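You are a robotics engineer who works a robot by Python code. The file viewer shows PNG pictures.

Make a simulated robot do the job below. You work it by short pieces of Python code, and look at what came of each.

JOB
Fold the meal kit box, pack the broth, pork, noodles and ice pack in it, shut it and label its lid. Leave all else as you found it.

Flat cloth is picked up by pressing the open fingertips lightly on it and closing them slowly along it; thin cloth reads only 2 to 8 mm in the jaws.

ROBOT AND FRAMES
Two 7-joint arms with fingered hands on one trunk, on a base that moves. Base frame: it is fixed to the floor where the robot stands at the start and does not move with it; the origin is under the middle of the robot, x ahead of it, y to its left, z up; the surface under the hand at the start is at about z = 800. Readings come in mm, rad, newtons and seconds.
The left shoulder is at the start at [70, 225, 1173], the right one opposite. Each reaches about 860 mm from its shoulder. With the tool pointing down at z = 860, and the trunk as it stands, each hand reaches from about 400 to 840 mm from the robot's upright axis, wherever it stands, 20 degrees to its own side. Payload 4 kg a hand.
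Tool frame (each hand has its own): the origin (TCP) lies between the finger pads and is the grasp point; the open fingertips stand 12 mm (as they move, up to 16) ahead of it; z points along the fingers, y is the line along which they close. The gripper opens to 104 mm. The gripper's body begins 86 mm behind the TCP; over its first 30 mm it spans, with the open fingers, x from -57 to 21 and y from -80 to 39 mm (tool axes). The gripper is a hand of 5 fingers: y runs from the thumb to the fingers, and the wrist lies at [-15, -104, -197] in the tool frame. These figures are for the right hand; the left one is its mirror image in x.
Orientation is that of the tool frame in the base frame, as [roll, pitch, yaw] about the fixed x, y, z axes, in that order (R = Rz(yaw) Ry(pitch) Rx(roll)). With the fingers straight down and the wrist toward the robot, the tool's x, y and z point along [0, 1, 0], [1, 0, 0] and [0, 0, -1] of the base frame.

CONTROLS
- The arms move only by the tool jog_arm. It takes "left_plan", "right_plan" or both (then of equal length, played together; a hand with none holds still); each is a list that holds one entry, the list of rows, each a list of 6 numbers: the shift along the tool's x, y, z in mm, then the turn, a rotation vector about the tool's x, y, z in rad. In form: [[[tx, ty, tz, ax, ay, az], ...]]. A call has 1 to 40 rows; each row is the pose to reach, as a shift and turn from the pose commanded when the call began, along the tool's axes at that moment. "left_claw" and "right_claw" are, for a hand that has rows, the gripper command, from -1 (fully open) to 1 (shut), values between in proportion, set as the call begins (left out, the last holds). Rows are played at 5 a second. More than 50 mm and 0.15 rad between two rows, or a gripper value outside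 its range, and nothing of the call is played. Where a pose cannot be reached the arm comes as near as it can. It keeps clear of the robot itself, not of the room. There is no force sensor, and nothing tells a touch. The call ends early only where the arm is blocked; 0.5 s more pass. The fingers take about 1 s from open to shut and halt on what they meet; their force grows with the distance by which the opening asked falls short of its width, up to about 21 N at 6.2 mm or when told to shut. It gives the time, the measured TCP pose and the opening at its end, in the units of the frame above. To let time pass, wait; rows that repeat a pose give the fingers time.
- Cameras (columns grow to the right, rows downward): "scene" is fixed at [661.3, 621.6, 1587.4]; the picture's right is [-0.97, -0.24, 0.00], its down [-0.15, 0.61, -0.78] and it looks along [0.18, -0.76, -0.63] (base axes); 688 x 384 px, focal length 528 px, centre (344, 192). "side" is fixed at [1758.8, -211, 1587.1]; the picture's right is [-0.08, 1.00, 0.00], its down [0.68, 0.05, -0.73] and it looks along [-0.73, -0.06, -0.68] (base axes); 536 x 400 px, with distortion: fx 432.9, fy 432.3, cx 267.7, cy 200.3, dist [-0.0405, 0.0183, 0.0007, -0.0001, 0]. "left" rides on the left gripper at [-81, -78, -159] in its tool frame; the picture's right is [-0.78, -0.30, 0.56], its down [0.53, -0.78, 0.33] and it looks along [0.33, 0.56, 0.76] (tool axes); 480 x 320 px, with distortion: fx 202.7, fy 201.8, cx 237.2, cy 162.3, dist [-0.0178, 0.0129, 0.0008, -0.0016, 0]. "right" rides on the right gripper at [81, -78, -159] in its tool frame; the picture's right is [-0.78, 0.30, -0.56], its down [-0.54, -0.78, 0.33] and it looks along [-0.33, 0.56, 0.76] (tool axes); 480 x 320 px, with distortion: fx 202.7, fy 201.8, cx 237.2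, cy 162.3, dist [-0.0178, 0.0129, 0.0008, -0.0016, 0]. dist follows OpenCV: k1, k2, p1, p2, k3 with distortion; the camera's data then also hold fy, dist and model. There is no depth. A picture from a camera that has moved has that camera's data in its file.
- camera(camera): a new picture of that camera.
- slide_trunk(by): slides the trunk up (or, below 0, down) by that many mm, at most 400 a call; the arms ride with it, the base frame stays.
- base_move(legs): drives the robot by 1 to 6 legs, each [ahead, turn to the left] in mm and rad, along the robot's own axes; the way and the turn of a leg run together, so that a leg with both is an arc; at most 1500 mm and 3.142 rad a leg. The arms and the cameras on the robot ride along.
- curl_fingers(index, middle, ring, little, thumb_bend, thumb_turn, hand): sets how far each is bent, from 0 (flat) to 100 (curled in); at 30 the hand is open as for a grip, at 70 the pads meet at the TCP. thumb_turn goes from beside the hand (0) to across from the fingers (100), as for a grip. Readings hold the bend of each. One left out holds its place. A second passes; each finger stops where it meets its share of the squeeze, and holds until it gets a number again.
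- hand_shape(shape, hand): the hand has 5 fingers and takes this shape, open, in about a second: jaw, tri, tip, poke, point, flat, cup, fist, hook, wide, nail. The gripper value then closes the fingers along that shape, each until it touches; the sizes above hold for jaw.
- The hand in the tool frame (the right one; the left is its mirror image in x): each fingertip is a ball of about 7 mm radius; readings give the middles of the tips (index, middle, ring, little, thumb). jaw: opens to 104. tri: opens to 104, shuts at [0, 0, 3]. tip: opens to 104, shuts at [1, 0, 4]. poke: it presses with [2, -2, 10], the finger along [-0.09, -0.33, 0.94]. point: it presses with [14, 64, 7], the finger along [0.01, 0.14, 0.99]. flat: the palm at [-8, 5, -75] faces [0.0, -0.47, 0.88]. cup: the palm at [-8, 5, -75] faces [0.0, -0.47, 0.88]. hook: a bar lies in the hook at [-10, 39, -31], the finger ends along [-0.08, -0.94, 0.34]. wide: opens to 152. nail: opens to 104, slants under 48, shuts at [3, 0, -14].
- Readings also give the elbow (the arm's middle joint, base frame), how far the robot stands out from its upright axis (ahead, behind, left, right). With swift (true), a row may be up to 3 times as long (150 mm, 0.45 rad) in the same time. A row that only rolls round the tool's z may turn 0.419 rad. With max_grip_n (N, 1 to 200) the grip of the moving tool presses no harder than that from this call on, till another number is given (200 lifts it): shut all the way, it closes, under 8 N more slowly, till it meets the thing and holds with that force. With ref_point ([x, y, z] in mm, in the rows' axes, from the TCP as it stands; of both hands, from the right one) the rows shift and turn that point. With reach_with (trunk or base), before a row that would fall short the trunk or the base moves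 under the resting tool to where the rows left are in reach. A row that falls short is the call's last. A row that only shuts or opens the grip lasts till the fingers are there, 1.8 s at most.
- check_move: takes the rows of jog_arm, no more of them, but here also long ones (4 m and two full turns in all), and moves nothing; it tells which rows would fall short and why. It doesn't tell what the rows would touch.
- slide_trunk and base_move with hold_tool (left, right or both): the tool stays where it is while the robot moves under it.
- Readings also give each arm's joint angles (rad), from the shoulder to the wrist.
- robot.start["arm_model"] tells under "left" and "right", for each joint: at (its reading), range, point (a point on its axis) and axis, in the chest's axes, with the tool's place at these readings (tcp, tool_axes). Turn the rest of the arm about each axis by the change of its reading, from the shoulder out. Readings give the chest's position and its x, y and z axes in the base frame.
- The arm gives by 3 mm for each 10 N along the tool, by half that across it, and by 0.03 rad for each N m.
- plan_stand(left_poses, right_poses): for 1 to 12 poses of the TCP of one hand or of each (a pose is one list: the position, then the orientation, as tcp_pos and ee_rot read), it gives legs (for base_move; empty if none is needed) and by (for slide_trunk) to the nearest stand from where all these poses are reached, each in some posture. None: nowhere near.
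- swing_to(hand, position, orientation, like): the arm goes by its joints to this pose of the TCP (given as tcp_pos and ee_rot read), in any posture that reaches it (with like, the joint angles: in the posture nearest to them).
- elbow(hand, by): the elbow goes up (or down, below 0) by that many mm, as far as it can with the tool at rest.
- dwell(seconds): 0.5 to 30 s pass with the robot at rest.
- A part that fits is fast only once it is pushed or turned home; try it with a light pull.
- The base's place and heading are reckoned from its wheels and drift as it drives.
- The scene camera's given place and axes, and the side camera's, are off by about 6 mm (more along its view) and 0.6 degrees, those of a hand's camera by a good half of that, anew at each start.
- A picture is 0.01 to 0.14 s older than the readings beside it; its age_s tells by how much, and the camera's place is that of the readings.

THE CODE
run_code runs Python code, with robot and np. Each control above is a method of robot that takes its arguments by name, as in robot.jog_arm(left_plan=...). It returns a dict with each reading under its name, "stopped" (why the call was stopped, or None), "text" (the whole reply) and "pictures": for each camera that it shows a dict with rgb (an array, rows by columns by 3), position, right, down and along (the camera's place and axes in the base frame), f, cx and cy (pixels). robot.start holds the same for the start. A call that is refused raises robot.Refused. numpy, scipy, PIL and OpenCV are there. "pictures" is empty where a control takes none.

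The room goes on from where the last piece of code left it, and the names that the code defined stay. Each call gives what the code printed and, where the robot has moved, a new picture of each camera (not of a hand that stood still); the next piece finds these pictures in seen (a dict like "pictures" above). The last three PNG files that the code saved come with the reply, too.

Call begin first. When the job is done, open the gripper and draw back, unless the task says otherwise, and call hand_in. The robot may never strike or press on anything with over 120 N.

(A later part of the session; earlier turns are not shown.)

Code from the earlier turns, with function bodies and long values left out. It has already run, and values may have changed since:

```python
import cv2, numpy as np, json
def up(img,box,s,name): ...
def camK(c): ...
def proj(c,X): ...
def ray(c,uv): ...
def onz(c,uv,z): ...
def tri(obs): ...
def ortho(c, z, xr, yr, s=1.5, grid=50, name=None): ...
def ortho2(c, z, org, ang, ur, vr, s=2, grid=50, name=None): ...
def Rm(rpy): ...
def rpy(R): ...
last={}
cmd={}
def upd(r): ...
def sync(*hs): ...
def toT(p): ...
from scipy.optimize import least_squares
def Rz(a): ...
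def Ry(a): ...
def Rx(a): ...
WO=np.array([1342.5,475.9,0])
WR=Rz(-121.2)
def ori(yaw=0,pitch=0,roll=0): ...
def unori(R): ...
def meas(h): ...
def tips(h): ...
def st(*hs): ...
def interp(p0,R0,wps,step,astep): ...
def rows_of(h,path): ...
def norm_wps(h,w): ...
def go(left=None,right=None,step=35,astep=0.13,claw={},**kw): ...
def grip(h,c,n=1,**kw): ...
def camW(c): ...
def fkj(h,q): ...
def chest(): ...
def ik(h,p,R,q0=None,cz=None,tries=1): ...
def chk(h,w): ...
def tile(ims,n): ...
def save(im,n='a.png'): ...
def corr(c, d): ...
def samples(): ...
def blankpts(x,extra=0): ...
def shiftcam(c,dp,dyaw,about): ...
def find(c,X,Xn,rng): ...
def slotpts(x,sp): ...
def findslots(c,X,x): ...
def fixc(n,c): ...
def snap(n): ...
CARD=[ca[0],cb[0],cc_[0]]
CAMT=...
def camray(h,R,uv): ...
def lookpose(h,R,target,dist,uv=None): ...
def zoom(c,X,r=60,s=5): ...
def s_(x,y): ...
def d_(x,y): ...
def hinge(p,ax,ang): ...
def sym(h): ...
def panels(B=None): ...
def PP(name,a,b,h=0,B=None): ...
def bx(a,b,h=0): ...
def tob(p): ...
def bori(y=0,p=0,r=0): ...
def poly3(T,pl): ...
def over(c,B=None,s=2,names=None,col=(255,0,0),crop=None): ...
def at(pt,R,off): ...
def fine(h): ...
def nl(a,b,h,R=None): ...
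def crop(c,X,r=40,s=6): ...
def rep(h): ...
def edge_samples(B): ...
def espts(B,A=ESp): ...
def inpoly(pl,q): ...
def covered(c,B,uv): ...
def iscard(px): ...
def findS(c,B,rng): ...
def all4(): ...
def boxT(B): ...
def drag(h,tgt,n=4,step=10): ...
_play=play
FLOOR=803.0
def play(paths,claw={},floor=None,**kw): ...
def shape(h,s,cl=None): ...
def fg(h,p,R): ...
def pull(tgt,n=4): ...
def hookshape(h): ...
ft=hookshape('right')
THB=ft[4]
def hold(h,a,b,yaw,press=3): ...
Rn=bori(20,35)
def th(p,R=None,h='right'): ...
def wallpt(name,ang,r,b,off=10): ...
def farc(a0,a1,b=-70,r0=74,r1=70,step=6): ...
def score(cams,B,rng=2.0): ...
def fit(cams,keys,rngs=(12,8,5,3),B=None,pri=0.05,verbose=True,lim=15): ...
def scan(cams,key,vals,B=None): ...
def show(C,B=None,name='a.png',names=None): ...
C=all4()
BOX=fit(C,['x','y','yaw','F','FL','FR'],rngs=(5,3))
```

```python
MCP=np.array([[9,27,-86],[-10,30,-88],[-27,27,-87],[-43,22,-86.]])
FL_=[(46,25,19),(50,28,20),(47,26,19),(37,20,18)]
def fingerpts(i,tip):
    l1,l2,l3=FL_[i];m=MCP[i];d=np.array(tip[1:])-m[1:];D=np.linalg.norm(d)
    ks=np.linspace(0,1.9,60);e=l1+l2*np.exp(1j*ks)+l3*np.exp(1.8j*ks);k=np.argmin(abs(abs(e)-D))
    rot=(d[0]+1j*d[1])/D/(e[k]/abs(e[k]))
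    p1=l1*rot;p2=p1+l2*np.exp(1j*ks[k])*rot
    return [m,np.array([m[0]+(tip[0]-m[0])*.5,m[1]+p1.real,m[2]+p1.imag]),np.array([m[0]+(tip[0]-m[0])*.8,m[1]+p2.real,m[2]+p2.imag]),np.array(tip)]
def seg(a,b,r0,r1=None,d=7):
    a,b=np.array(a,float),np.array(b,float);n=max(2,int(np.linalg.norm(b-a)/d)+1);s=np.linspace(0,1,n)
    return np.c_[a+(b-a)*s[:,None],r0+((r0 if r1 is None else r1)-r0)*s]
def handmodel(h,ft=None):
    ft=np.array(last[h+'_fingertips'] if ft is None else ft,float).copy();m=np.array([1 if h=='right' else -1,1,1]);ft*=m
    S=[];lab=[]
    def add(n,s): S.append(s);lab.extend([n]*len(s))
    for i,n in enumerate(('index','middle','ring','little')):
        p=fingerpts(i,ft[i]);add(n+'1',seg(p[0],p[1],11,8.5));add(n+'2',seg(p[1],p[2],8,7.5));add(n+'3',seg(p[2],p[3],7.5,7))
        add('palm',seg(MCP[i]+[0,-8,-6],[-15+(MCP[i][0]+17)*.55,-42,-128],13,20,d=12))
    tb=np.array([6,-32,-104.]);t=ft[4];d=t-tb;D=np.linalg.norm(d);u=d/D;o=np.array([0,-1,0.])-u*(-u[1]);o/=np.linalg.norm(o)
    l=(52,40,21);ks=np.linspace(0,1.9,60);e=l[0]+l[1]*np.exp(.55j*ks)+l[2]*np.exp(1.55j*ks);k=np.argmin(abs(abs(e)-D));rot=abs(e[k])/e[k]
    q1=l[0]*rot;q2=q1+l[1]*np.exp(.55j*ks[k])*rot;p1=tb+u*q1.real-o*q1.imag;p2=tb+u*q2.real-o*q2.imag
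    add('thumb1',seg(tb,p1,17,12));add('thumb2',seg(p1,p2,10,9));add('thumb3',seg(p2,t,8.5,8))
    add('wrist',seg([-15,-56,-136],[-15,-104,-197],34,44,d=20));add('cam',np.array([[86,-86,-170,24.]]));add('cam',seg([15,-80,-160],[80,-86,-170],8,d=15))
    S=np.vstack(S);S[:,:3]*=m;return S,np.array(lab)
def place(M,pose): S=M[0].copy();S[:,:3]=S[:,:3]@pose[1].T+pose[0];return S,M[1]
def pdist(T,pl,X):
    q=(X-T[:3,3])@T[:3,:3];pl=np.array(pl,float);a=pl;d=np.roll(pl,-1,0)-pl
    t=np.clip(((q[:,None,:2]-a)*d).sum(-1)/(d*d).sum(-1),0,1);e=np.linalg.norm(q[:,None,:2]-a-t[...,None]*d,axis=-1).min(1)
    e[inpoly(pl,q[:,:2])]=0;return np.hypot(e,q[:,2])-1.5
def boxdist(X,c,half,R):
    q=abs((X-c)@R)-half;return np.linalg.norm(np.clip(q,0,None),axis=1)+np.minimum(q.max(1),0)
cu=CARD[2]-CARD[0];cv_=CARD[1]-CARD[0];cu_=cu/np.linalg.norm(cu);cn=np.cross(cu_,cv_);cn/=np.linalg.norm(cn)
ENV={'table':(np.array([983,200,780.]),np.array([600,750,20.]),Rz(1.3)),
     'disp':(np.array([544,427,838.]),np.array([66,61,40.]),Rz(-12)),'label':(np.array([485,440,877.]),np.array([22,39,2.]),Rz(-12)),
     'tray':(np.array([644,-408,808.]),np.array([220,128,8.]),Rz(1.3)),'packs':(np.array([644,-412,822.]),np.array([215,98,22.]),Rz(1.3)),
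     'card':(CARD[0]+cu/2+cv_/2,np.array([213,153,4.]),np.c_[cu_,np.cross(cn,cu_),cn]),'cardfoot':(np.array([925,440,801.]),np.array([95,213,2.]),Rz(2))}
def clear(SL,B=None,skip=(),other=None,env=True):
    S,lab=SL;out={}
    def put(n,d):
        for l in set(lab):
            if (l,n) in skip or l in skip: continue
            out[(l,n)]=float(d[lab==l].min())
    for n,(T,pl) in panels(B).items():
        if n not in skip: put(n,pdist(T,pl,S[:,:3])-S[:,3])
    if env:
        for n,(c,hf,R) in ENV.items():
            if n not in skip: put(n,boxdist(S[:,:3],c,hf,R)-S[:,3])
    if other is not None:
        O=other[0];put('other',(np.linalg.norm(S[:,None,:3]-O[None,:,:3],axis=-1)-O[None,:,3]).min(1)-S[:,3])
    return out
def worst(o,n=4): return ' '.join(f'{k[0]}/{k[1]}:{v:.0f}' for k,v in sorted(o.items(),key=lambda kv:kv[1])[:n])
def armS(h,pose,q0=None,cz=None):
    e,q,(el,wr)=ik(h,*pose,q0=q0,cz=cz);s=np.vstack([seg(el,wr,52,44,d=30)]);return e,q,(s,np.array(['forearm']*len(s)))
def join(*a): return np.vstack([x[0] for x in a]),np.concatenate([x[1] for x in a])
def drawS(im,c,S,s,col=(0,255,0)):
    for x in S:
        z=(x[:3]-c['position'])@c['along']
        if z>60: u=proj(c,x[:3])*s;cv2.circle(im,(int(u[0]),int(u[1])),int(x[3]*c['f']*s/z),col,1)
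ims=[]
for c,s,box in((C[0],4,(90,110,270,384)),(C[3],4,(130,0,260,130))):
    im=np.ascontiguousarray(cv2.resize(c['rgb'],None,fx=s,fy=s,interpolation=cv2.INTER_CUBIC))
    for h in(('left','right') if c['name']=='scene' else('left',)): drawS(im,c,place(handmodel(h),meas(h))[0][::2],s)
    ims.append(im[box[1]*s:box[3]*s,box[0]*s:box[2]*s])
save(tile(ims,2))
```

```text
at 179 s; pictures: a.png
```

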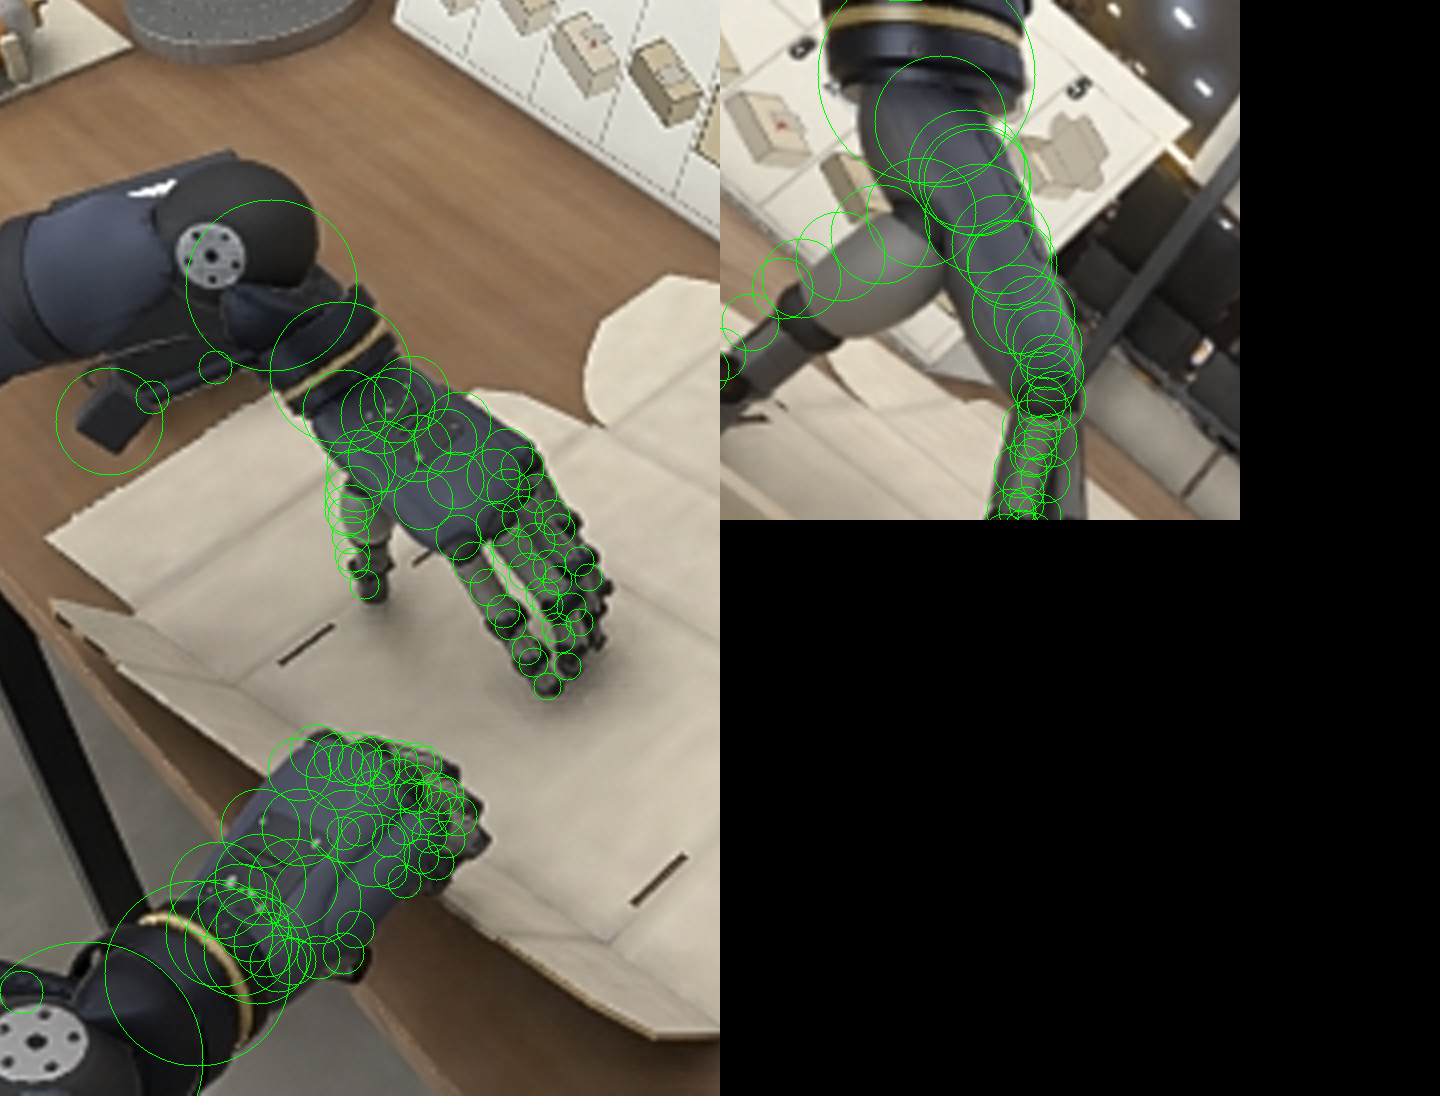

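```python
_hm=handmodel
def handmodel(h,ft=None):
    S,l=_hm(h,ft);return np.vstack([S,[[-15 if h=='right' else 15,-120,-212,44]]]),np.r_[l,['wrist']]
def cur(h): return place(handmodel(h),cmd[h])
def chkpath(h,w,B=None,skip=(),oth=True,step=15):
    M=handmodel(h);o={};O=cur('left' if h=='right' else 'right') if oth else None
    for pose in interp(*cmd[h],norm_wps(h,w),step,0.1):
        for k,v in clear(place(M,pose),B,skip,O).items(): o[k]=min(v,o.get(k,1e9))
    return o
def safe(h,w,m=3,skip=(),B=None,step=35,**kw):
    o=chkpath(h,w,B,skip);now=clear(cur(h),B,skip,cur('left' if h=='right' else 'right'))
    bad={k:v for k,v in o.items() if v<m and v<now[k]-1.5}
    if bad: raise RuntimeError('too close: '+worst(bad,6))
    go(**{h:w},step=step,**kw)
safe('right',[cmd['right'][0]+[-35,0,0],cmd['right'][0]+[-35,-30,100]])
safe('left',cmd['left'][0]+[0,0,110])
IX={h:shape(h,'poke')[0] for h in('left','right')}
RL=ori(-20,0,0);RR=ori(5,15,0)
safe('right',[fg('right',bx(97,-250,130),RR),fg('right',bx(97,-250,18),RR)]);fine('right')
w=[fg('left',bx(-97,255,130),RL),fg('left',bx(-97,255,18),RL)]
print(bx(-97,255),worst(chkpath('left',w)),ik('left',*w[1]))
```

```text
[391.37595114 258.74306081 802.        ] index3/table:13 index3/IL:18 index2/IL:33 index2/table:34 (np.float64(0.0), array([-0.26,  0.63,  0.05,  2.31,  0.63, -1.3 ,  0.06]), array([[  24.,  418.,  923.],
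       [ 299.,  311., 1021.]]))
at 190 s; pictures: scene, right, left, side
```

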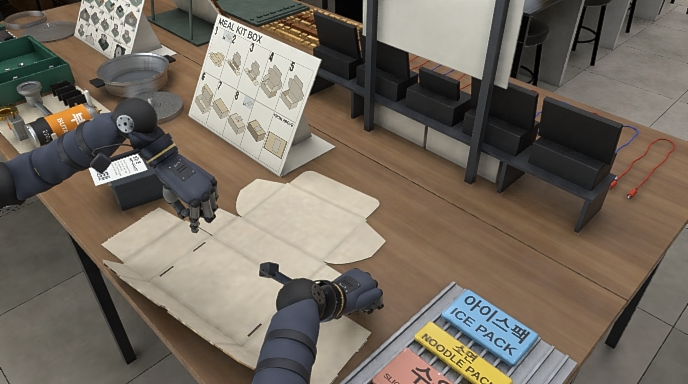

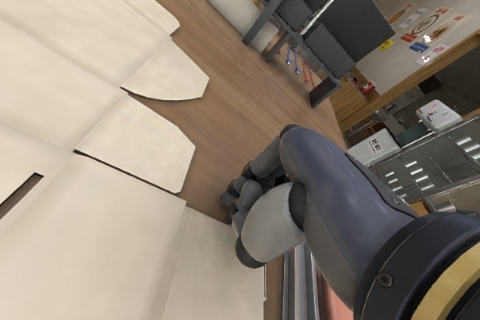

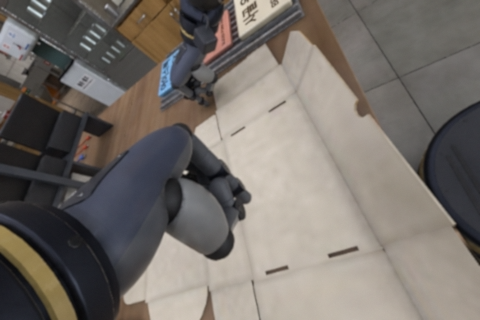

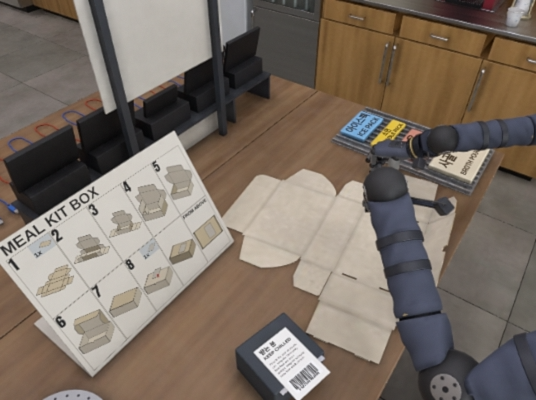

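```python
safe('left',w);fine('left')
go(left=fg('left',bx(-92,255,4.3),RL),right=fg('right',bx(92,-250,4.3),RR),step=6)
def pull2(tgt,pl_,pr_,n=12):
    pl=[];pr=[]
    for s in np.r_[0,np.linspace(0,1,n+1)]:
        B={**BOX,**{k:BOX[k]+(v-BOX[k])*s for k,v in tgt.items()}}
        pl.append(fg('left',PP('base',*pl_,4.3,B),RL));pr.append(fg('right',PP('base',*pr_,4.3,B),RR))
    print(worst(clear(place(handmodel('left'),pl[-1]),B)),'|',worst(clear(place(handmodel('right'),pr[-1]),B)))
    play({'left':pl,'right':pr});BOX.update(tgt)
pull2(dict(x=525,y=31,yaw=0),(-83.5,255),(83.5,-250),n=8)
C=all4();BOX=fit(C,['x','y','yaw','F'])
pull2(dict(x=517,y=BOX['y']+2,yaw=-10),(-83.5,255),(83.5,-250),n=8)
C=all4();BOX=fit(C,['x','y','yaw','F'])
go(left=cmd['left'][0]+[-10,-3,100],right=cmd['right'][0]+[8,0,100])
```

```text
index3/table:1 index3/IL:1 index2/IL:17 index2/table:21 | index3/table:0 index3/IR:3 thumb2/IR:16 thumb3/IR:17
fit [286, 319, 102, 84] med 0.43 x=533.0(0.2) y=36.1(0.2) yaw=0.9(0.0) F=48.6(0.2)
index3/IL:-1 index3/table:-1 index2/IL:17 index2/table:20 | index3/table:-0 index3/IR:5 thumb2/IR:16 thumb3/IR:17
fit [275, 281, 87, 101] med 0.43 x=521.6(0.2) y=45.3(0.2) yaw=-9.8(0.0) F=48.4(0.2)
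at 204 s; pictures: scene, right, left, side
```

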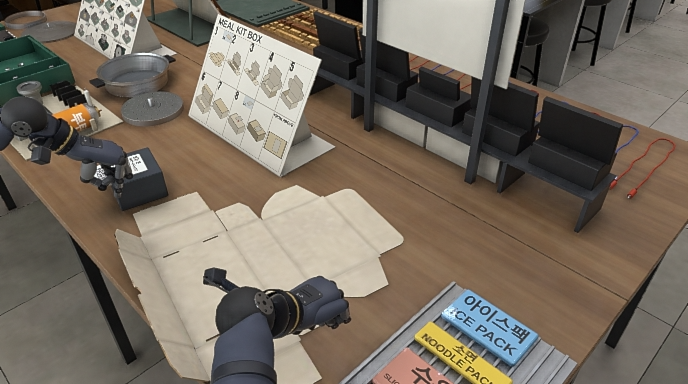

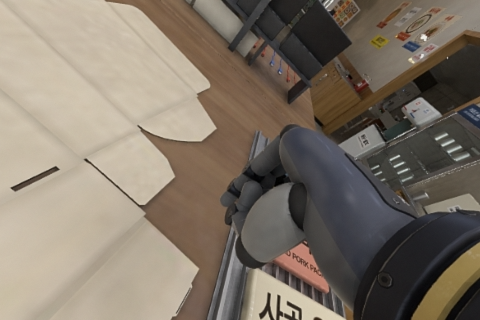

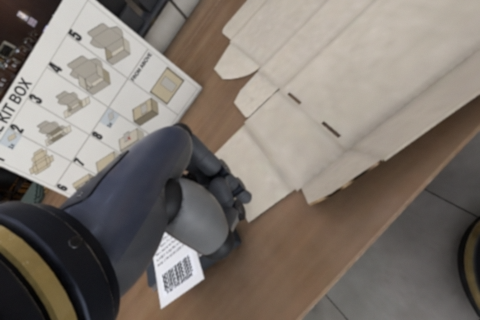

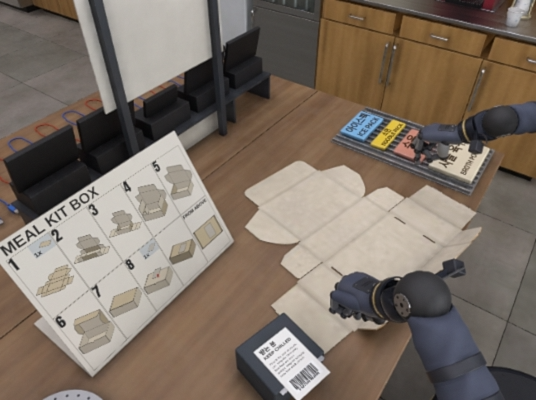

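```python
safe('left',((430,200,950),ori(-30,0,0)));safe('right',((500,-230,980),ori(30,10,0)))
shape('right','flat');upd(robot.curl_fingers(thumb_bend=70,thumb_turn=0,hand='right'));upd(robot.dwell(seconds=1));print(last['right_fingertips'],last['right_bend'])
shape('left','flat');print(last['left_fingertips'])
_chest=chest;CH=None
def chest():
    return _chest() if CH is None else (np.array([CH[0],CH[1],CH[2]],float),Rz(CH[3]))
MR=handmodel('right');IXR=np.array(last['right_fingertips'][0])
def lidpose(Bang,L,R,r=130,b=-90):
    B={**BOX,'B':Bang,'L':L};return at(PP('L',82+r,b,-9,B),R,IXR),B
for yaw,pitch,roll in((90,30,0),(100,30,0),(100,35,-15),(95,25,-15)):
    R=bori(yaw,pitch,roll);print(yaw,pitch,roll)
    for Bang,L in((35,5),(70,14),(100,14),(130,14)):
        pose,B=lidpose(Bang,L,R);s=''
        for CH in((0,0,1150,20),(60,0,1150,20)): e,q,A=armS('right',pose);s+=f' ik{e}'
        CH=None
        print('  ',Bang,s,q,worst(clear(join(place(MR,pose),A),B),5))
```

```text
[[12.3, 96.6, -25.6], [-10.7, 106.3, -18.3], [-33.0, 98.2, -23.9], [-54.8, 75.6, -36.4], [96.9, 7.5, -62.3]] [0.0, 0.0, 0.0, 0.0, 34.0, 8.0]
[[-12.1, 96.2, -24.5], [9.8, 106.4, -19.6], [32.6, 97.5, -23.5], [55.2, 76.3, -36.5], [-39.0, 56.8, -47.1]]
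90 30 0
   35  ik0.0 ik0.0 [ 1.22  1.16 -1.84  1.22  0.02  0.89  1.11] index1/WR:-11 palm/WR:-9 index2/WR:-6 middle1/WR:-5 index2/L:-3
   70  ik0.0 ik0.0 [ 0.35  1.33 -0.68  1.64  2.61 -0.77 -1.59] palm/WR:-4 index1/WR:-2 index2/WR:0 index3/L:0 index2/L:0
   100  ik0.0 ik0.0 [-0.05  1.5  -0.46  1.91  2.83 -0.58 -1.79] index3/L:0 index2/L:2 index2/WR:3 index3/WR:3 index1/WR:4
   130  ik0.0 ik0.0 [ 0.66  1.58 -1.4   2.06  0.04  0.45  0.92] index3/L:1 index2/L:4 index3/WR:5 index2/WR:5 index1/WR:7
100 30 0
   35  ik0.1 ik0.0 [ 1.22  1.02 -1.82  0.95 -0.06  1.16  1.12] palm/WR:-7 index1/WR:-5 index2/WR:-1 index3/L:-0 index2/L:-0
   70  ik0.0 ik0.0 [ 0.51  1.2  -0.72  1.45  2.49 -1.06 -1.59] index3/L:0 index2/L:4 index3/WR:5 index2/WR:5 index1/WR:8
   100  ik0.0 ik0.0 [ 0.28  1.37 -0.65  1.75  2.62 -0.85 -1.65] index3/L:0 index2/L:6 index3/WR:7 index2/WR:7 index1/WR:11
   130  ik0.0 ik0.0 [ 0.31  1.48 -0.91  1.92  2.83 -0.67 -1.92] index3/L:0 index2/L:6 index3/WR:7 index2/WR:7 middle3/L:11
100 35 -15
   35  ik0.0 ik0.0 [ 1.09  1.13 -1.7   1.15  0.12  0.93  0.81] thumb3/BR:-9 index1/WR:-8 thumb2/BR:-7 palm/WR:-4 index2/WR:-3
   70  ik0.0 ik0.0 [ 1.03  1.38 -1.56  1.6   0.01  0.72  0.89] index1/WR:-1 palm/WR:0 index3/L:0 index2/L:1 index2/WR:1
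   100  ik0.0 ik0.0 [ 0.82  1.51 -1.42  1.87  0.08  0.59  0.77] index3/L:0 index2/L:1 index2/WR:2 index1/WR:2 index3/WR:3
   130  ik0.0 ik0.0 [ 0.67  1.54 -1.45  2.    0.31  0.52  0.42] index3/L:1 index2/L:2 index2/WR:3 index3/WR:3 index1/WR:4
95 25 -15
   35  ik0.0 ik0.0 [ 1.27  1.25 -1.83  1.39 -0.05  0.66  0.98] palm/WR:-13 middle1/WR:-10 ring1/WR:-10 index2/WR:-9 index1/WR:-8
   70  ik0.0 ik0.0 [ 0.28  1.42 -0.63  1.78  2.54 -0.57 -1.69] palm/WR:-14 index1/WR:-11 index2/WR:-4 index2/L:-2 index3/L:-2
   100  ik0.0 ik0.0 [ 1.04  1.6  -1.56  2.03  2.83 -0.38 -1.95] palm/WR:0 index3/L:0 index2/L:1 index2/WR:2 index1/WR:2
   130  ik0.0 ik0.0 [ 0.52  1.65 -1.24  2.18  0.21  0.25  0.57] index3/L:0 index2/L:4 index3/WR:5 index2/WR:5 index1/WR:7
at 212 s; pictures: scene, right, left, side
```

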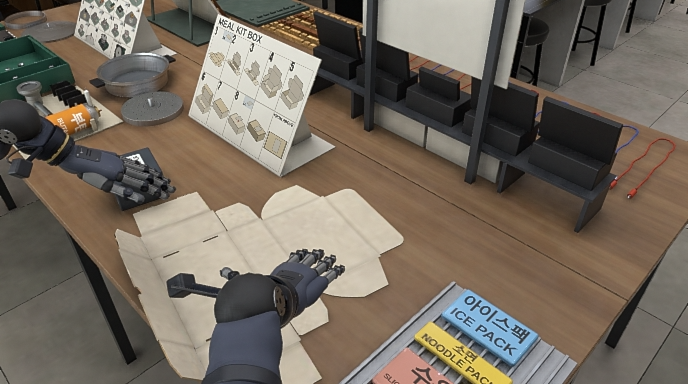

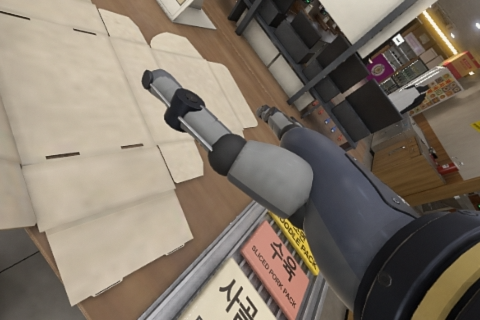

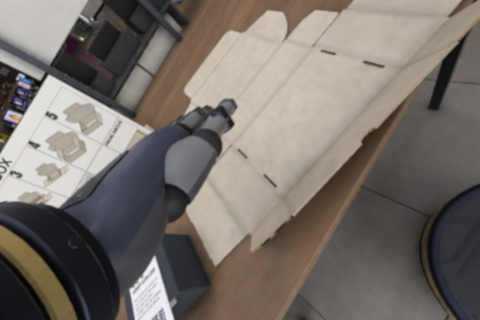

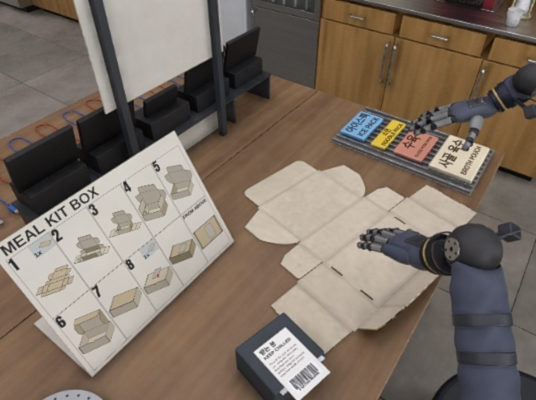

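```python
upd(robot.curl_fingers(thumb_bend=70,thumb_turn=100,hand='right'));upd(robot.dwell(seconds=1));print(last['right_fingertips'],last['right_bend'])
MR=handmodel('right');IXR=np.array(last['right_fingertips'][0])
for yaw,pitch,roll in((100,38,0),(105,35,0),(100,35,12)):
    R=bori(yaw,pitch,roll);print(yaw,pitch,roll)
    for Bang,L in((38,5),(70,14),(130,14)):
        pose,B=lidpose(Bang,L,R);s=''
        for CH in((0,0,1180,0),(0,0,1180,20)): e,q,A=armS('right',pose,q0=[1,1.1,-1.7,1.2,0,0.9,1]);s+=f' ik{e}'
        CH=None
        print('  ',Bang,s,q,worst(clear(join(place(MR,pose),A),B),5), (pose[0]+R@[-15,-104,-197]).round())
# left hand pressing the front wall's edge
ML=handmodel('left')
for ang in(48,10):
    pose=at(PP('F',-162.7,60,0,{**BOX,'F':ang})+[0,0,9],bori(-45,18,0),[10,75,-45])
    for CH in((0,0,1180,0),(0,0,1180,20)): print(ang,ik('left',*pose))
    CH=None
    print(worst(clear(place(ML,pose),{**BOX,'F':ang}),6))
```

```text
[[12.3, 96.6, -25.6], [-10.7, 106.3, -18.3], [-33.0, 98.2, -23.9], [-54.8, 75.6, -36.4], [72.1, -5.6, -21.6]] [0.0, 0.0, 0.0, 0.0, 77.0, 23.0]
100 38 0
   38  ik63.5 ik17.5 [ 1.04  0.6  -1.62  0.13 -0.01  1.58  1.06] wrist/packs:-1 index3/L:1 index2/L:2 index2/WR:3 index3/WR:3 [ 719. -339.  890.]
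   70  ik1.3 ik0.0 [ 1.11  1.02 -1.67  0.97 -0.01  1.2   1.09] thumb2/BR:-6 index3/L:0 thumb3/BR:2 index2/L:4 index3/WR:5 [ 656. -328.  937.]
   130  ik0.0 ik0.0 [ 0.96  1.27 -1.67  1.55  0.06  0.87  0.88] index3/L:1 index2/L:3 index3/WR:5 index2/WR:5 index1/WR:7 [ 530. -306.  912.]
105 35 0
   38  ik75.2 ik28.1 [ 1.08  0.6  -1.59  0.13 -0.15  1.61  1.06] index3/L:1 index2/L:3 index2/WR:3 index3/WR:4 index1/WR:5 [ 742. -334.  904.]
   70  ik13.6 ik0.0 [ 1.17  0.96 -1.71  0.86 -0.08  1.31  1.12] thumb2/BR:-7 thumb3/BR:-6 index3/L:0 index2/L:6 index3/WR:7 [ 679. -324.  951.]
   130  ik0.0 ik0.0 [ 1.04  1.24 -1.71  1.5  -0.07  0.93  0.99] index3/L:1 index2/L:5 index3/WR:6 index2/WR:6 index1/WR:11 [ 553. -302.  925.]
100 35 12
   38  ik86.5 ik39.2 [ 1.08  0.59 -1.62  0.13 -0.15  1.66  1.21] index3/L:1 index2/L:3 wrist/packs:5 index2/WR:5 index3/WR:5 [ 754. -332.  896.]
   70  ik24.8 ik0.0 [ 1.17  0.89 -1.75  0.73 -0.07  1.44  1.26] index3/L:0 thumb2/BR:4 thumb3/BR:4 index2/L:7 index3/WR:8 [ 691. -321.  944.]
   130  ik0.0 ik0.0 [ 1.07  1.2  -1.75  1.43 -0.08  1.03  1.15] index3/L:0 index2/L:6 index3/WR:7 index2/WR:7 middle3/L:8 [ 565. -300.  918.]
48 (np.float64(0.0), array([-0.26,  1.06, -0.36,  2.25,  1.11, -0.52, -0.4 ]), array([[  45.,  509., 1012.],
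       [ 276.,  308.,  960.]]))
48 (np.float64(0.0), array([ 0.17,  0.58, -0.6 ,  2.04,  1.13, -0.99, -0.65]), array([[ -9., 419., 905.],
       [276., 308., 960.]]))
index3/F:-8 middle2/F:1 middle3/F:2 index2/F:2 ring2/F:5 ring1/F:5
10 (np.float64(0.0), array([-0.12,  1.19, -0.73,  2.17,  0.88, -0.23, -0.2 ]), array([[  68.,  527., 1045.],
       [ 251.,  313.,  914.]]))
10 (np.float64(0.0), array([ 0.06,  0.61, -0.6 ,  1.99,  1.16, -0.89, -0.79]), array([[-41., 416., 905.],
       [251., 313., 914.]]))
middle3/F:-8 index3/F:-7 ring3/F:-7 middle2/F:-3 little3/F:-1 ring2/F:-1
at 214 s; pictures: scene, right, left, side
```

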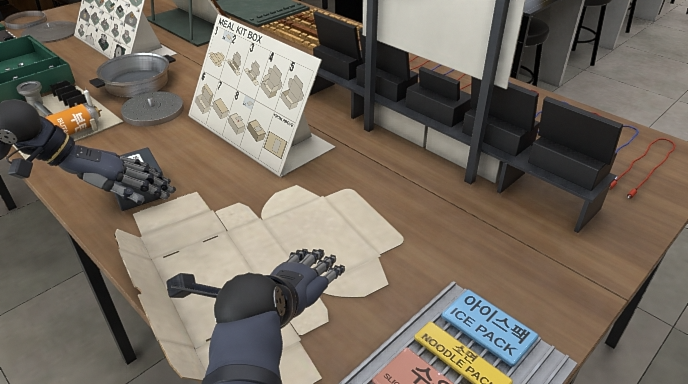

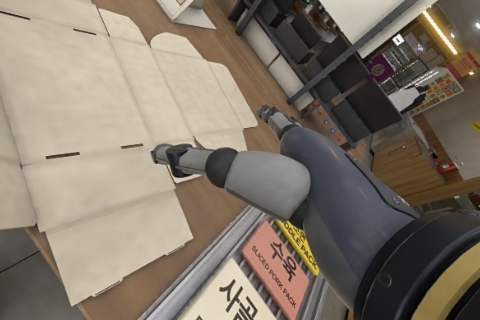

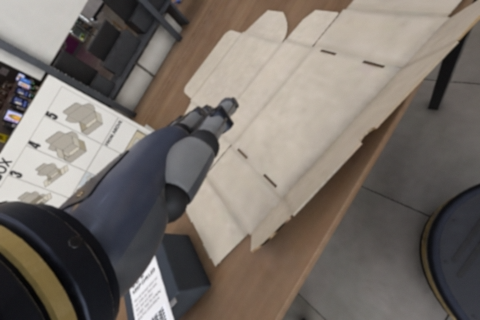

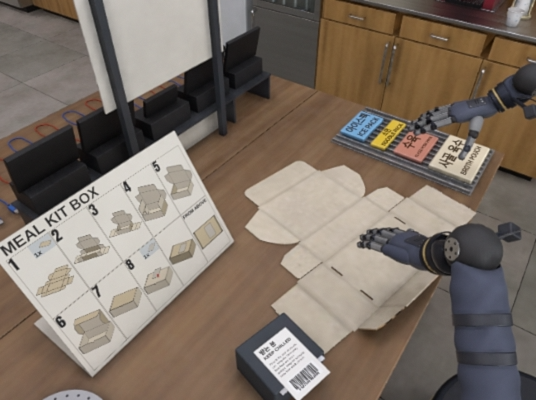

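```python
shape('right','point');upd(robot.curl_fingers(index=0,middle=0,ring=0,little=0,hand='right'));upd(robot.dwell(seconds=1.5));print(last['right_fingertips'],last['right_bend'])
go(left=((430,130,1020),ori(-30,0,0)),right=((480,-300,1000),ori(10,0,0)))
def drive(legs):
    r=upd(robot.base_move(legs=legs));sync();print('drive',r['stopped'],chest()[0].round(1),np.degrees(np.arctan2(chest()[1][1,0],chest()[1][0,0])).round(1))
def redrift(cams=('left','right')):
    global WO,WR,BOX
    F=[snap('scene'),snap('side')];H=[snap(n) for n in cams]
    A=fit(F,['x','y','yaw'],rngs=(5,3));Bq=fit(H,['x','y','yaw'],B=A)
    # a point p seen by the hands in old W lies at D(p-pB)+pA in true W
    D=Rz(A['yaw']-Bq['yaw']);pA=np.array([A['x'],A['y'],0]);pB=np.array([Bq['x'],Bq['y'],0])
    print('drift',(pA-pB).round(1),round(A['yaw']-Bq['yaw'],2))
    WRn=WR@D.T;WO=WO+WR@pB-WRn@pA;WR=WRn;BOX=A;sync()
drive([[0,np.radians(20)],[70,0]])
redrift();st()
```

```text
[[10.9, 96.2, -23.8], [-9.5, 32.9, -8.2], [-26.4, 25.1, -13.3], [-42.5, 20.3, -24.9], [18.3, 29.7, -27.2]] [0.0, 56.0, 63.0, 67.0, 100.0, 60.0]
drive None [  63.2   20.4 1183.3] 19.0
fit [188, 292] med 0.29 x=518.2(0.2) y=45.6(0.4) yaw=-10.9(0.1)
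fit [170, 160] med 0.46 x=518.7(0.2) y=46.9(0.4) yaw=-11.1(0.1)
drift [-0.4 -1.3  0. ] 0.26
left p [ 422.6  291.6 1020.3] ori [-9.4  0.1 -0.1] err [0. 0. 0.] [0. 0. 0.] w 0.0 q [ 0.8   0.68 -0.53  2.37  0.98 -1.8   0.6 ]
right p [621.4 -93.2 988.7] ori [30.  -2.  -0.1] err [0. 0. 0.] [0. 0. 0.] w 51.0 q [ 1.1   1.26 -1.02  2.14  1.13 -1.24  0.68]
at 222 s; pictures: scene, right, left, side
```

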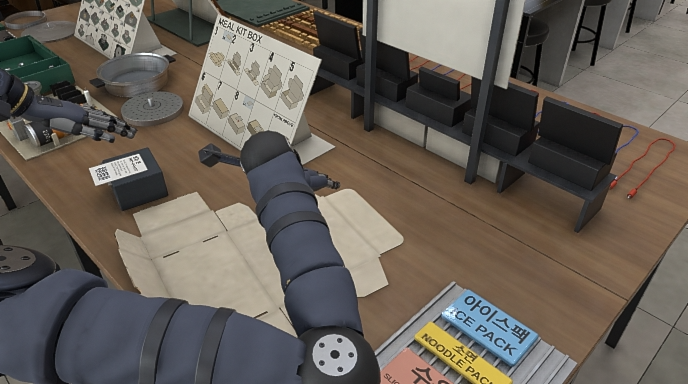

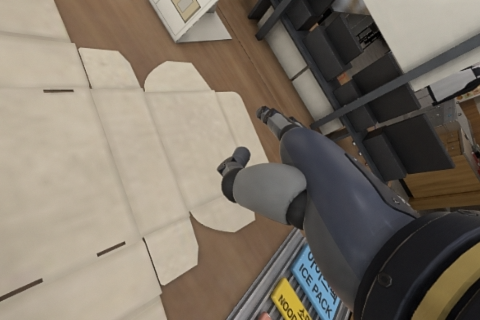

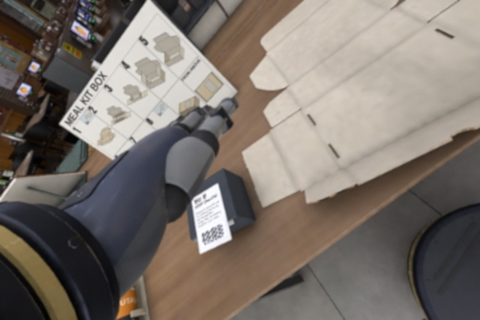

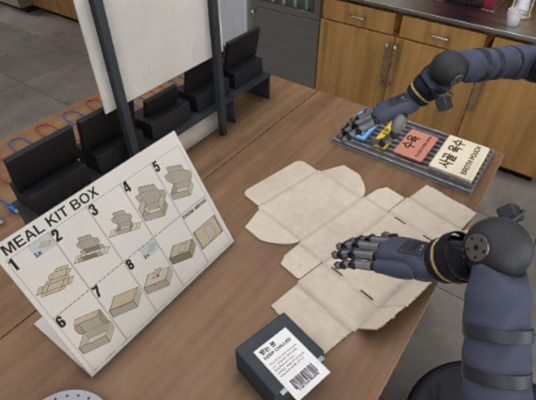

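```python
shape('right','point');upd(robot.curl_fingers(index=0,hand='right'));upd(robot.dwell(seconds=1));print(last['right_fingertips'])
MR=handmodel('right');IXR=np.array(last['right_fingertips'][0])
RP=bori(100,35,5)
wait=at(bx(185,-225,105),RP,IXR)
print(ik('right',*wait),worst(chkpath('right',wait)));print(chk('right',wait))
safe('right',wait);st('right')
ML=handmodel('left');RLp=bori(-40,28,0)
def lpress(ang,dz=0): return at(PP('F',-162.7,50,0,{**BOX,'F':ang})+[0,0,9+dz],RLp,[10,82,-36])
w=[lpress(48.5,80),lpress(48.5,8)]
print(worst(chkpath('left',w)),worst(clear(place(ML,lpress(10)),{**BOX,'F':10})),chk('left',w+[lpress(10)]))
```

```text
[[12.3, 96.0, -25.3], [-9.4, -6.4, -57.5], [-24.6, -10.1, -61.5], [-36.6, -9.7, -66.8], [17.0, 30.6, -26.8]]
(np.float64(0.0), array([ 0.94,  1.04, -1.51,  0.53, -0.15,  1.68,  1.06]), array([[ 436., -383., 1076.],
       [ 696., -472.,  930.]])) thumb1/packs:10 thumb2/packs:10 ring2/packs:12 ring3/packs:12
every row is in reach
right fingertips at the last pose, as now bent (base frame): [[822.0, 20.0, 906.0], [723.0, 54.0, 871.0], [710.0, 43.0, 872.0], [702.0, 34.0, 876.0], [778.0, 54.0, 870.0]]
right p [ 667.3 -276.3  829.6] ori [89.2 35.1  5. ] err [ 0.9 -2.3 -0.8] [ 0.1 -0.   0.1] w 50.4 q [ 0.78  0.98 -0.98  0.47  2.62 -1.75 -2.  ]
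index3/F:5 middle3/F:11 middle2/F:11 ring2/F:12 index3/F:-3 middle3/F:1 ring3/F:2 little3/F:2 every row is in reach
left fingertips at the last pose, as now bent (base frame): [[1238.0, 112.0, 822.0], [1230.0, 89.0, 823.0], [1243.0, 68.0, 822.0], [1271.0, 49.0, 823.0], [1279.0, 147.0, 824.0]]
at 229 s; pictures: scene, right, side
```

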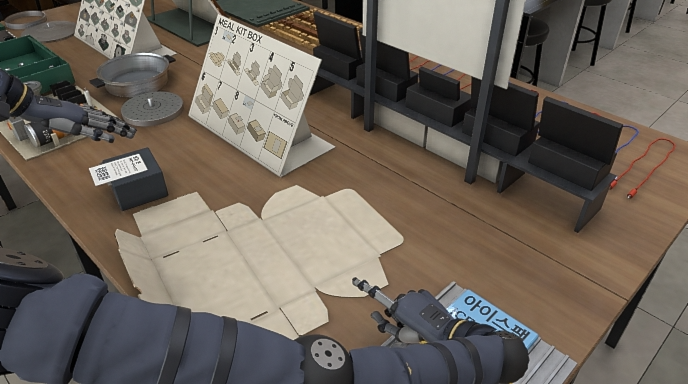

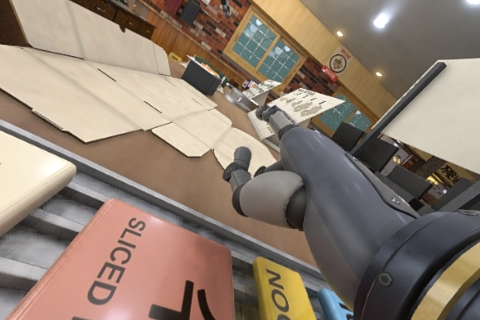

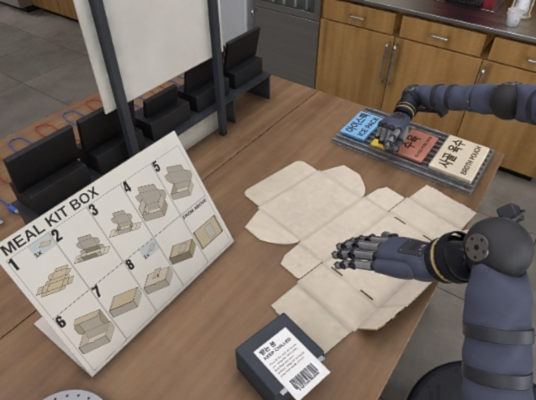

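```python
safe('left',w);fine('left')
go(left=[lpress(a) for a in(48,42,36,30,25)],step=8,floor=790)
C=all4();print(rep('left'))
def rocked(t,**k):
    B={**BOX,**k,'tp':-t};B['F']=k.get('F',BOX['F'])
    p=bx(-82,0);q=PP('base',-82,0,0,B);B['x']+=p[0]-q[0];B['y']+=p[1]-q[1];B['z']+=p[2]-q[2];return B
best=max(((score(C,rocked(t,F=25+t,B=-d)),t,d) for t in range(0,26,2) for d in(0,3,6)));print(best)
B1=fit(C,['x','y','z','yaw','tp','F','B','L'],B=rocked(best[1],F=25+best[1],B=-best[2]),rngs=(8,5,3))
```

```text
[-2.4  0.2  1.3]
(np.int64(795), 0, 0)
fit [233, 283, 105, 225] med 0.28 x=517.9(0.2) y=45.5(0.3) z=803.7(0.2) yaw=-10.8(0.0) tp=0.3(0.2) F=29.8(0.5) B=1.0(0.6) L=-0.7(0.5)
at 234 s; pictures: scene, left, side
```

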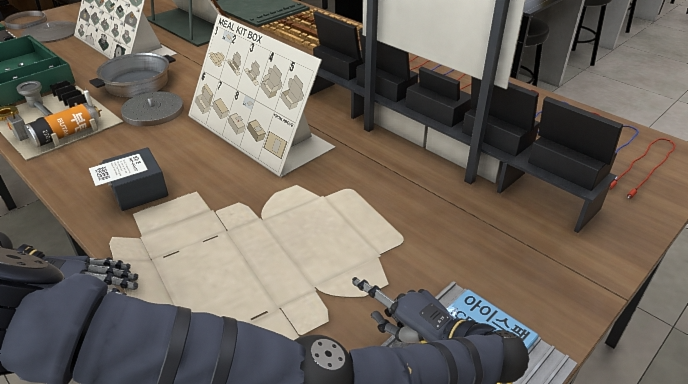

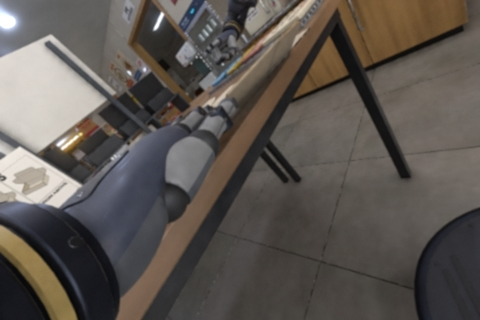

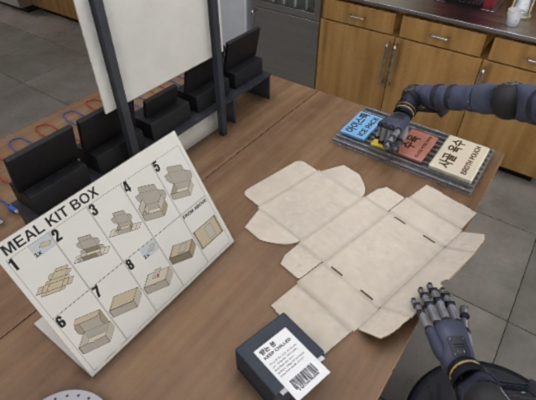

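```python
go(left=[lpress(a) for a in(20,15,10,5,2)],step=8,floor=790)
C=all4();print(rep('left'),tips('left')[:,2])
best=max(((score(C,rocked(t,F=8+t,B=-d)),t,d) for t in range(0,26,2) for d in(0,3,6)));print(best)
B1=fit(C,['x','y','z','yaw','tp','F','B','L'],B=rocked(best[1],F=8+best[1],B=-best[2]),rngs=(8,5,3))
```

```text
Traceback (most recent call last):
  File "code43", line 2, in <module>
    go(left=[lpress(a) for a in(20,15,10,5,2)],step=8,floor=790)
    ~~^^^^^^^^^^^^^^^^^^^^^^^^^^^^^^^^^^^^^^^^^^^^^^^^^^^^^^^^^^
  File "code9", line 51, in go
    return play(paths,claw,**kw)
  File "code27", line 12, in play
    if (p+R@o)[2]<zz: raise RuntimeError(f'{h} {nme} too low')
                      ^^^^^^^^^^^^^^^^^^^^^^^^^^^^^^^^^^^^^^^^
RuntimeError: left wrist too low
at 234 s; pictures: none, as the robot has not moved
```

```python
def play(paths,claw={},floor=None,**kw):
    fl=FLOOR if floor is None else floor
    for h,v in paths.items():
        ft=np.array(last[h+'_fingertips'])
        for p,R in v:
            T=p+ft@R.T; T=T[T[:,0]>372]
            if len(T) and T[:,2].min()<fl: raise RuntimeError(f'{h} fingertip too low {T[:,2].min():.1f}')
            for nme,o,zz in(('wrist',[15 if h=='left' else -15,-104,-197],860),('camera',CAMT[h][0],840)):
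                q=p+R@o
                if q[2]<zz and q[0]>320: raise RuntimeError(f'{h} {nme} too low')
    if not _play(paths,claw,**kw): raise RuntimeError('stopped')
    return True
go(left=[lpress(a) for a in(20,15,10,5,2)],step=8,floor=790)
C=all4();print(rep('left'),tips('left')[:,2])
best=max(((score(C,rocked(t,F=8+t,B=-d)),t,d) for t in range(0,26,2) for d in(0,3,6)));print(best)
B1=fit(C,['x','y','z','yaw','tp','F','B','L'],B=rocked(best[1],F=8+best[1],B=-best[2]),rngs=(8,5,3))
```

```text
[-0.  -0.1  0.9] [811.9094687  813.8329569  812.82459943 812.2413084  812.53073828]
(np.int64(794), 2, 3)
fit [229, 279, 159, 249] med 0.23 x=522.5(0.2) y=45.2(0.3) z=805.4(0.2) yaw=-11.5(0.0) tp=-0.6(0.2) F=-0.8(0.6) B=-1.4(0.5) L=0.8(0.5)
at 236 s; pictures: scene, left, side
```

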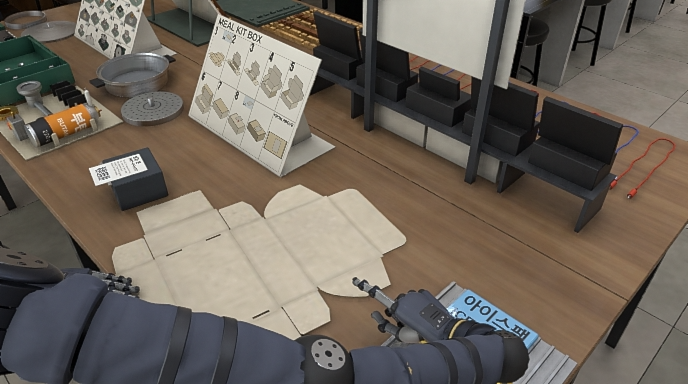

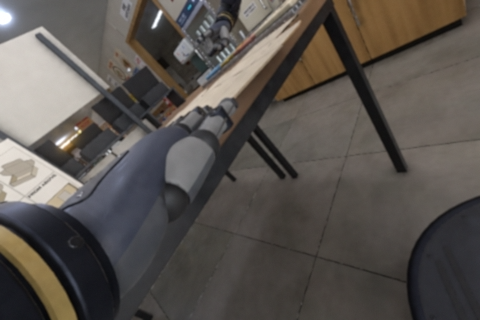

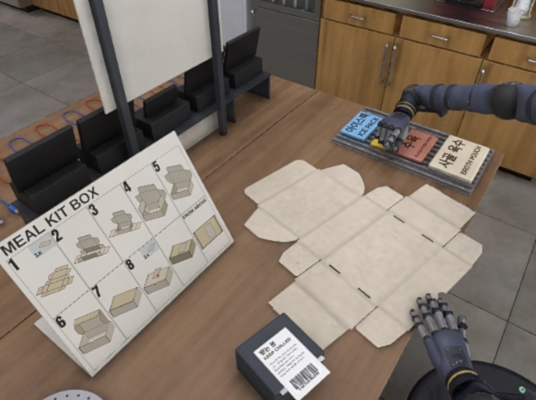

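```python
go(left=[lpress(a) for a in(10,20,30,40,48)]+[lpress(48,40)],step=10,floor=790)
C=all4();BOX.update(x=522,y=45,yaw=-11.5);BOX=scan(C,'F',np.arange(0,60,3));BOX=fit(C,['x','y','yaw','F'],rngs=(5,3))
upd(robot.dwell(seconds=5));C=all4();BOX=fit(C,['x','y','yaw','F'],rngs=(5,3))
```

```text
fit [225, 292, 150, 247] med 0.44 x=523.3(0.2) y=45.5(0.3) yaw=-11.5(0.0) F=11.2(0.2)
fit [225, 289, 150, 248] med 0.45 x=523.3(0.2) y=45.5(0.3) yaw=-11.5(0.0) F=11.2(0.2)
at 245 s; pictures: scene, left, side
```

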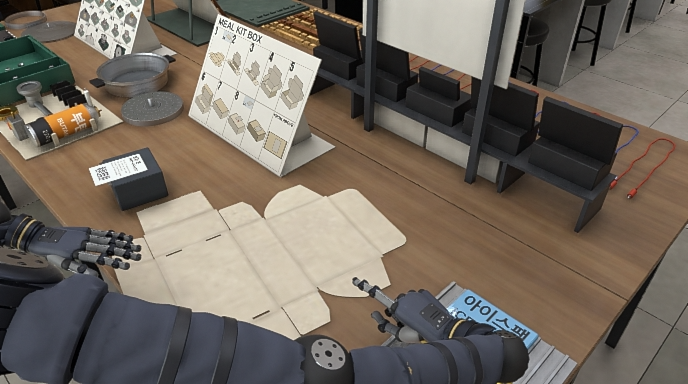

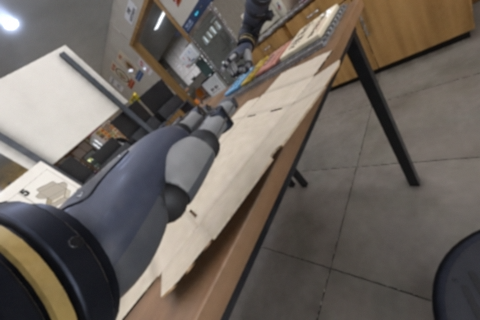

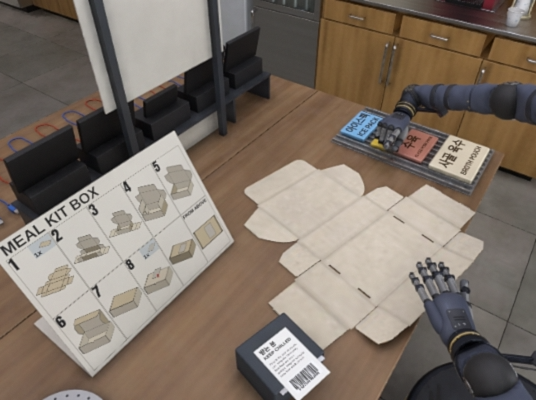

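```python
safe('right',[cmd['right'][0]+[0,0,90],((560,-170,1000),bori(70,0,0))])
safe('left',((330,200,930),ori(-30,30,0)))
shape('right','jaw',-1);ft=hookshape('left');print(ft);THL=ft[4];ML=handmodel('left');MR=handmodel('right')
HR=(bx(0,-10,9),bori(85,0,0));print(ik('right',*HR))
for yaw,pitch in((-15,35),(-15,50),(-30,50)):
    print(yaw,pitch)
    for ang,r_ in((11,74),(30,73),(60,71),(90,70),(108,70)):
        pose=at(wallpt('F',ang,r_,10),bori(yaw,pitch),THL)
        print('  ',ang,ik('left',*pose)[0],worst(clear(place(ML,pose),{**BOX,'F':ang},other=place(MR,HR)),4))
```

```text
[[ -4.4 -10.6 -52. ]
 [  9.2  -3.8 -46.8]
 [ 23.9  -7.2 -55. ]
 [ 36.   -8.  -62. ]
 [ -1.  -29.6 -14.8]]
(np.float64(0.0), array([ 0.5 ,  0.87, -0.87,  2.07,  0.94, -1.02, -0.02]), array([[ 398., -360.,  992.],
       [ 506.,  -69., 1008.]]))
-15 35
   11 0.0 thumb3/F:0 thumb3/table:7 thumb2/F:13 index2/F:17
   30 0.0 thumb3/F:1 thumb2/F:16 index2/F:18 index3/F:18
   60 0.0 thumb3/F:1 index2/F:15 index3/F:15 ring2/F:18
   90 0.0 thumb3/F:1 index2/F:17 index3/F:17 ring2/F:18
   108 0.0 thumb3/F:1 middle1/other:8 middle2/other:9 thumb2/F:15
-15 50
   11 0.0 thumb3/F:0 thumb3/table:7 thumb2/F:16 index2/F:18
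   30 0.0 thumb3/F:1 index2/F:16 index3/F:16 thumb2/table:19
   60 0.0 thumb3/F:1 index2/F:15 index3/F:15 ring2/F:16
   90 0.0 thumb3/F:1 thumb2/F:15 ring2/F:19 ring3/F:19
   108 0.0 thumb3/F:1 thumb2/F:10 ring2/F:22 ring3/F:22
-30 50
   11 0.0 thumb3/F:0 thumb3/table:7 thumb2/F:15 thumb2/table:17
   30 0.0 thumb3/F:1 index2/F:16 index3/F:16 thumb2/table:17
   60 0.0 thumb3/F:1 index2/F:15 index3/F:15 middle3/F:18
   90 0.0 thumb3/F:1 thumb2/F:14 ring2/F:19 ring3/F:19
   108 0.0 thumb3/F:1 thumb2/F:9 ring2/F:22 ring3/F:22
at 257 s; pictures: scene, right, left, side
```

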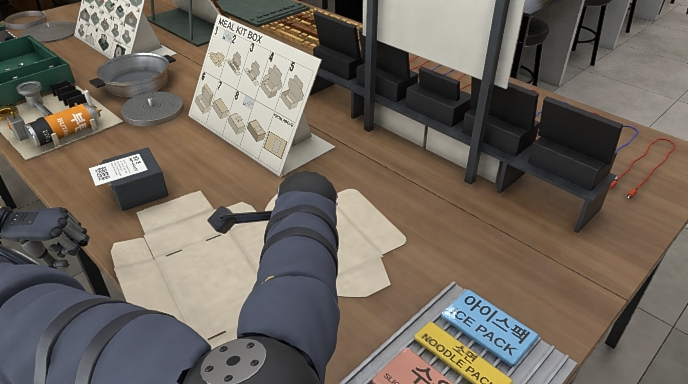

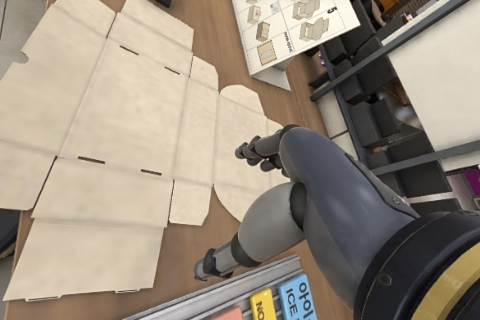

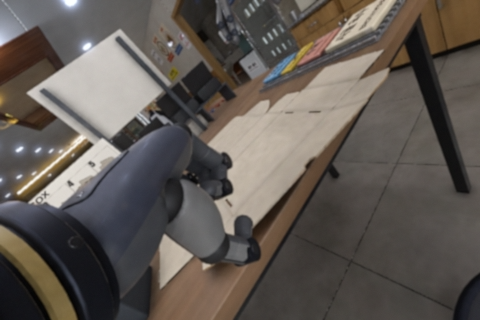

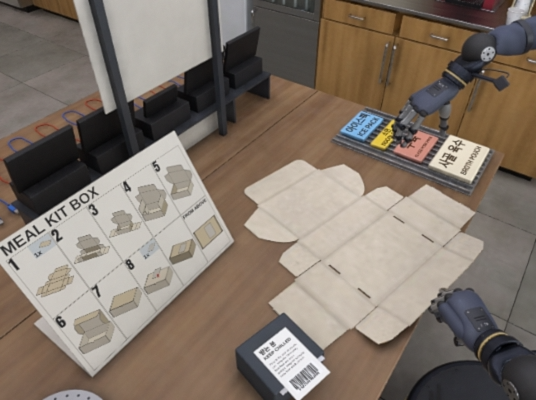

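```python
safe('right',(bx(-8,-20,70),bori(85)));hold('right',-8,-20,85,press=5)
RT=bori(-25,45)
def tl(ang,r_=None,off=10,b=-25): 
    r_=74-4*min(1,max(ang-11,0)/50) if r_ is None else r_
    return at(wallpt('F',ang,r_,b,off),RT,THL)
safe('left',[at(bx(-205,-15,60),RT,THL),at(bx(-205,-15,3),RT,THL)]);fine('left')
go(left=tl(11,74,12),step=10,floor=790)
for a0,a1 in((11,35),(35,60),(60,85)):
    go(left=[tl(a) for a in np.linspace(a0,a1,5)[1:]],step=12,floor=790)
    C=all4();BOX=fit(C,['x','y','yaw','F'],B={**BOX,'F':a1},rngs=(6,3));print(a1,rep('left'),rep('right'))
```

```text
hold [ 1.1 -0.7  4.1] [811.5 811.3 814.3 832.2 811.1]
fit [249, 277, 132, 73] med 0.45 x=523.8(0.2) y=46.4(0.3) yaw=-11.6(0.0) F=31.9(0.4)
35 [-0.2  2.5  0.9] [ 1.1 -0.5  4.4]
fit [269, 285, 138, 70] med 0.44 x=526.4(0.2) y=46.8(0.3) yaw=-11.3(0.0) F=53.6(0.2)
60 [-1.9  1.8 -0.5] [ 1.8 -0.8  5.2]
fit [332, 333, 198, 46] med 0.44 x=526.7(0.1) y=45.7(0.3) yaw=-10.9(0.0) F=83.4(0.1)
85 [-2.1  2.9  1.3] [ 1.7 -0.8  5.9]
at 279 s; pictures: scene, right, left, side
```

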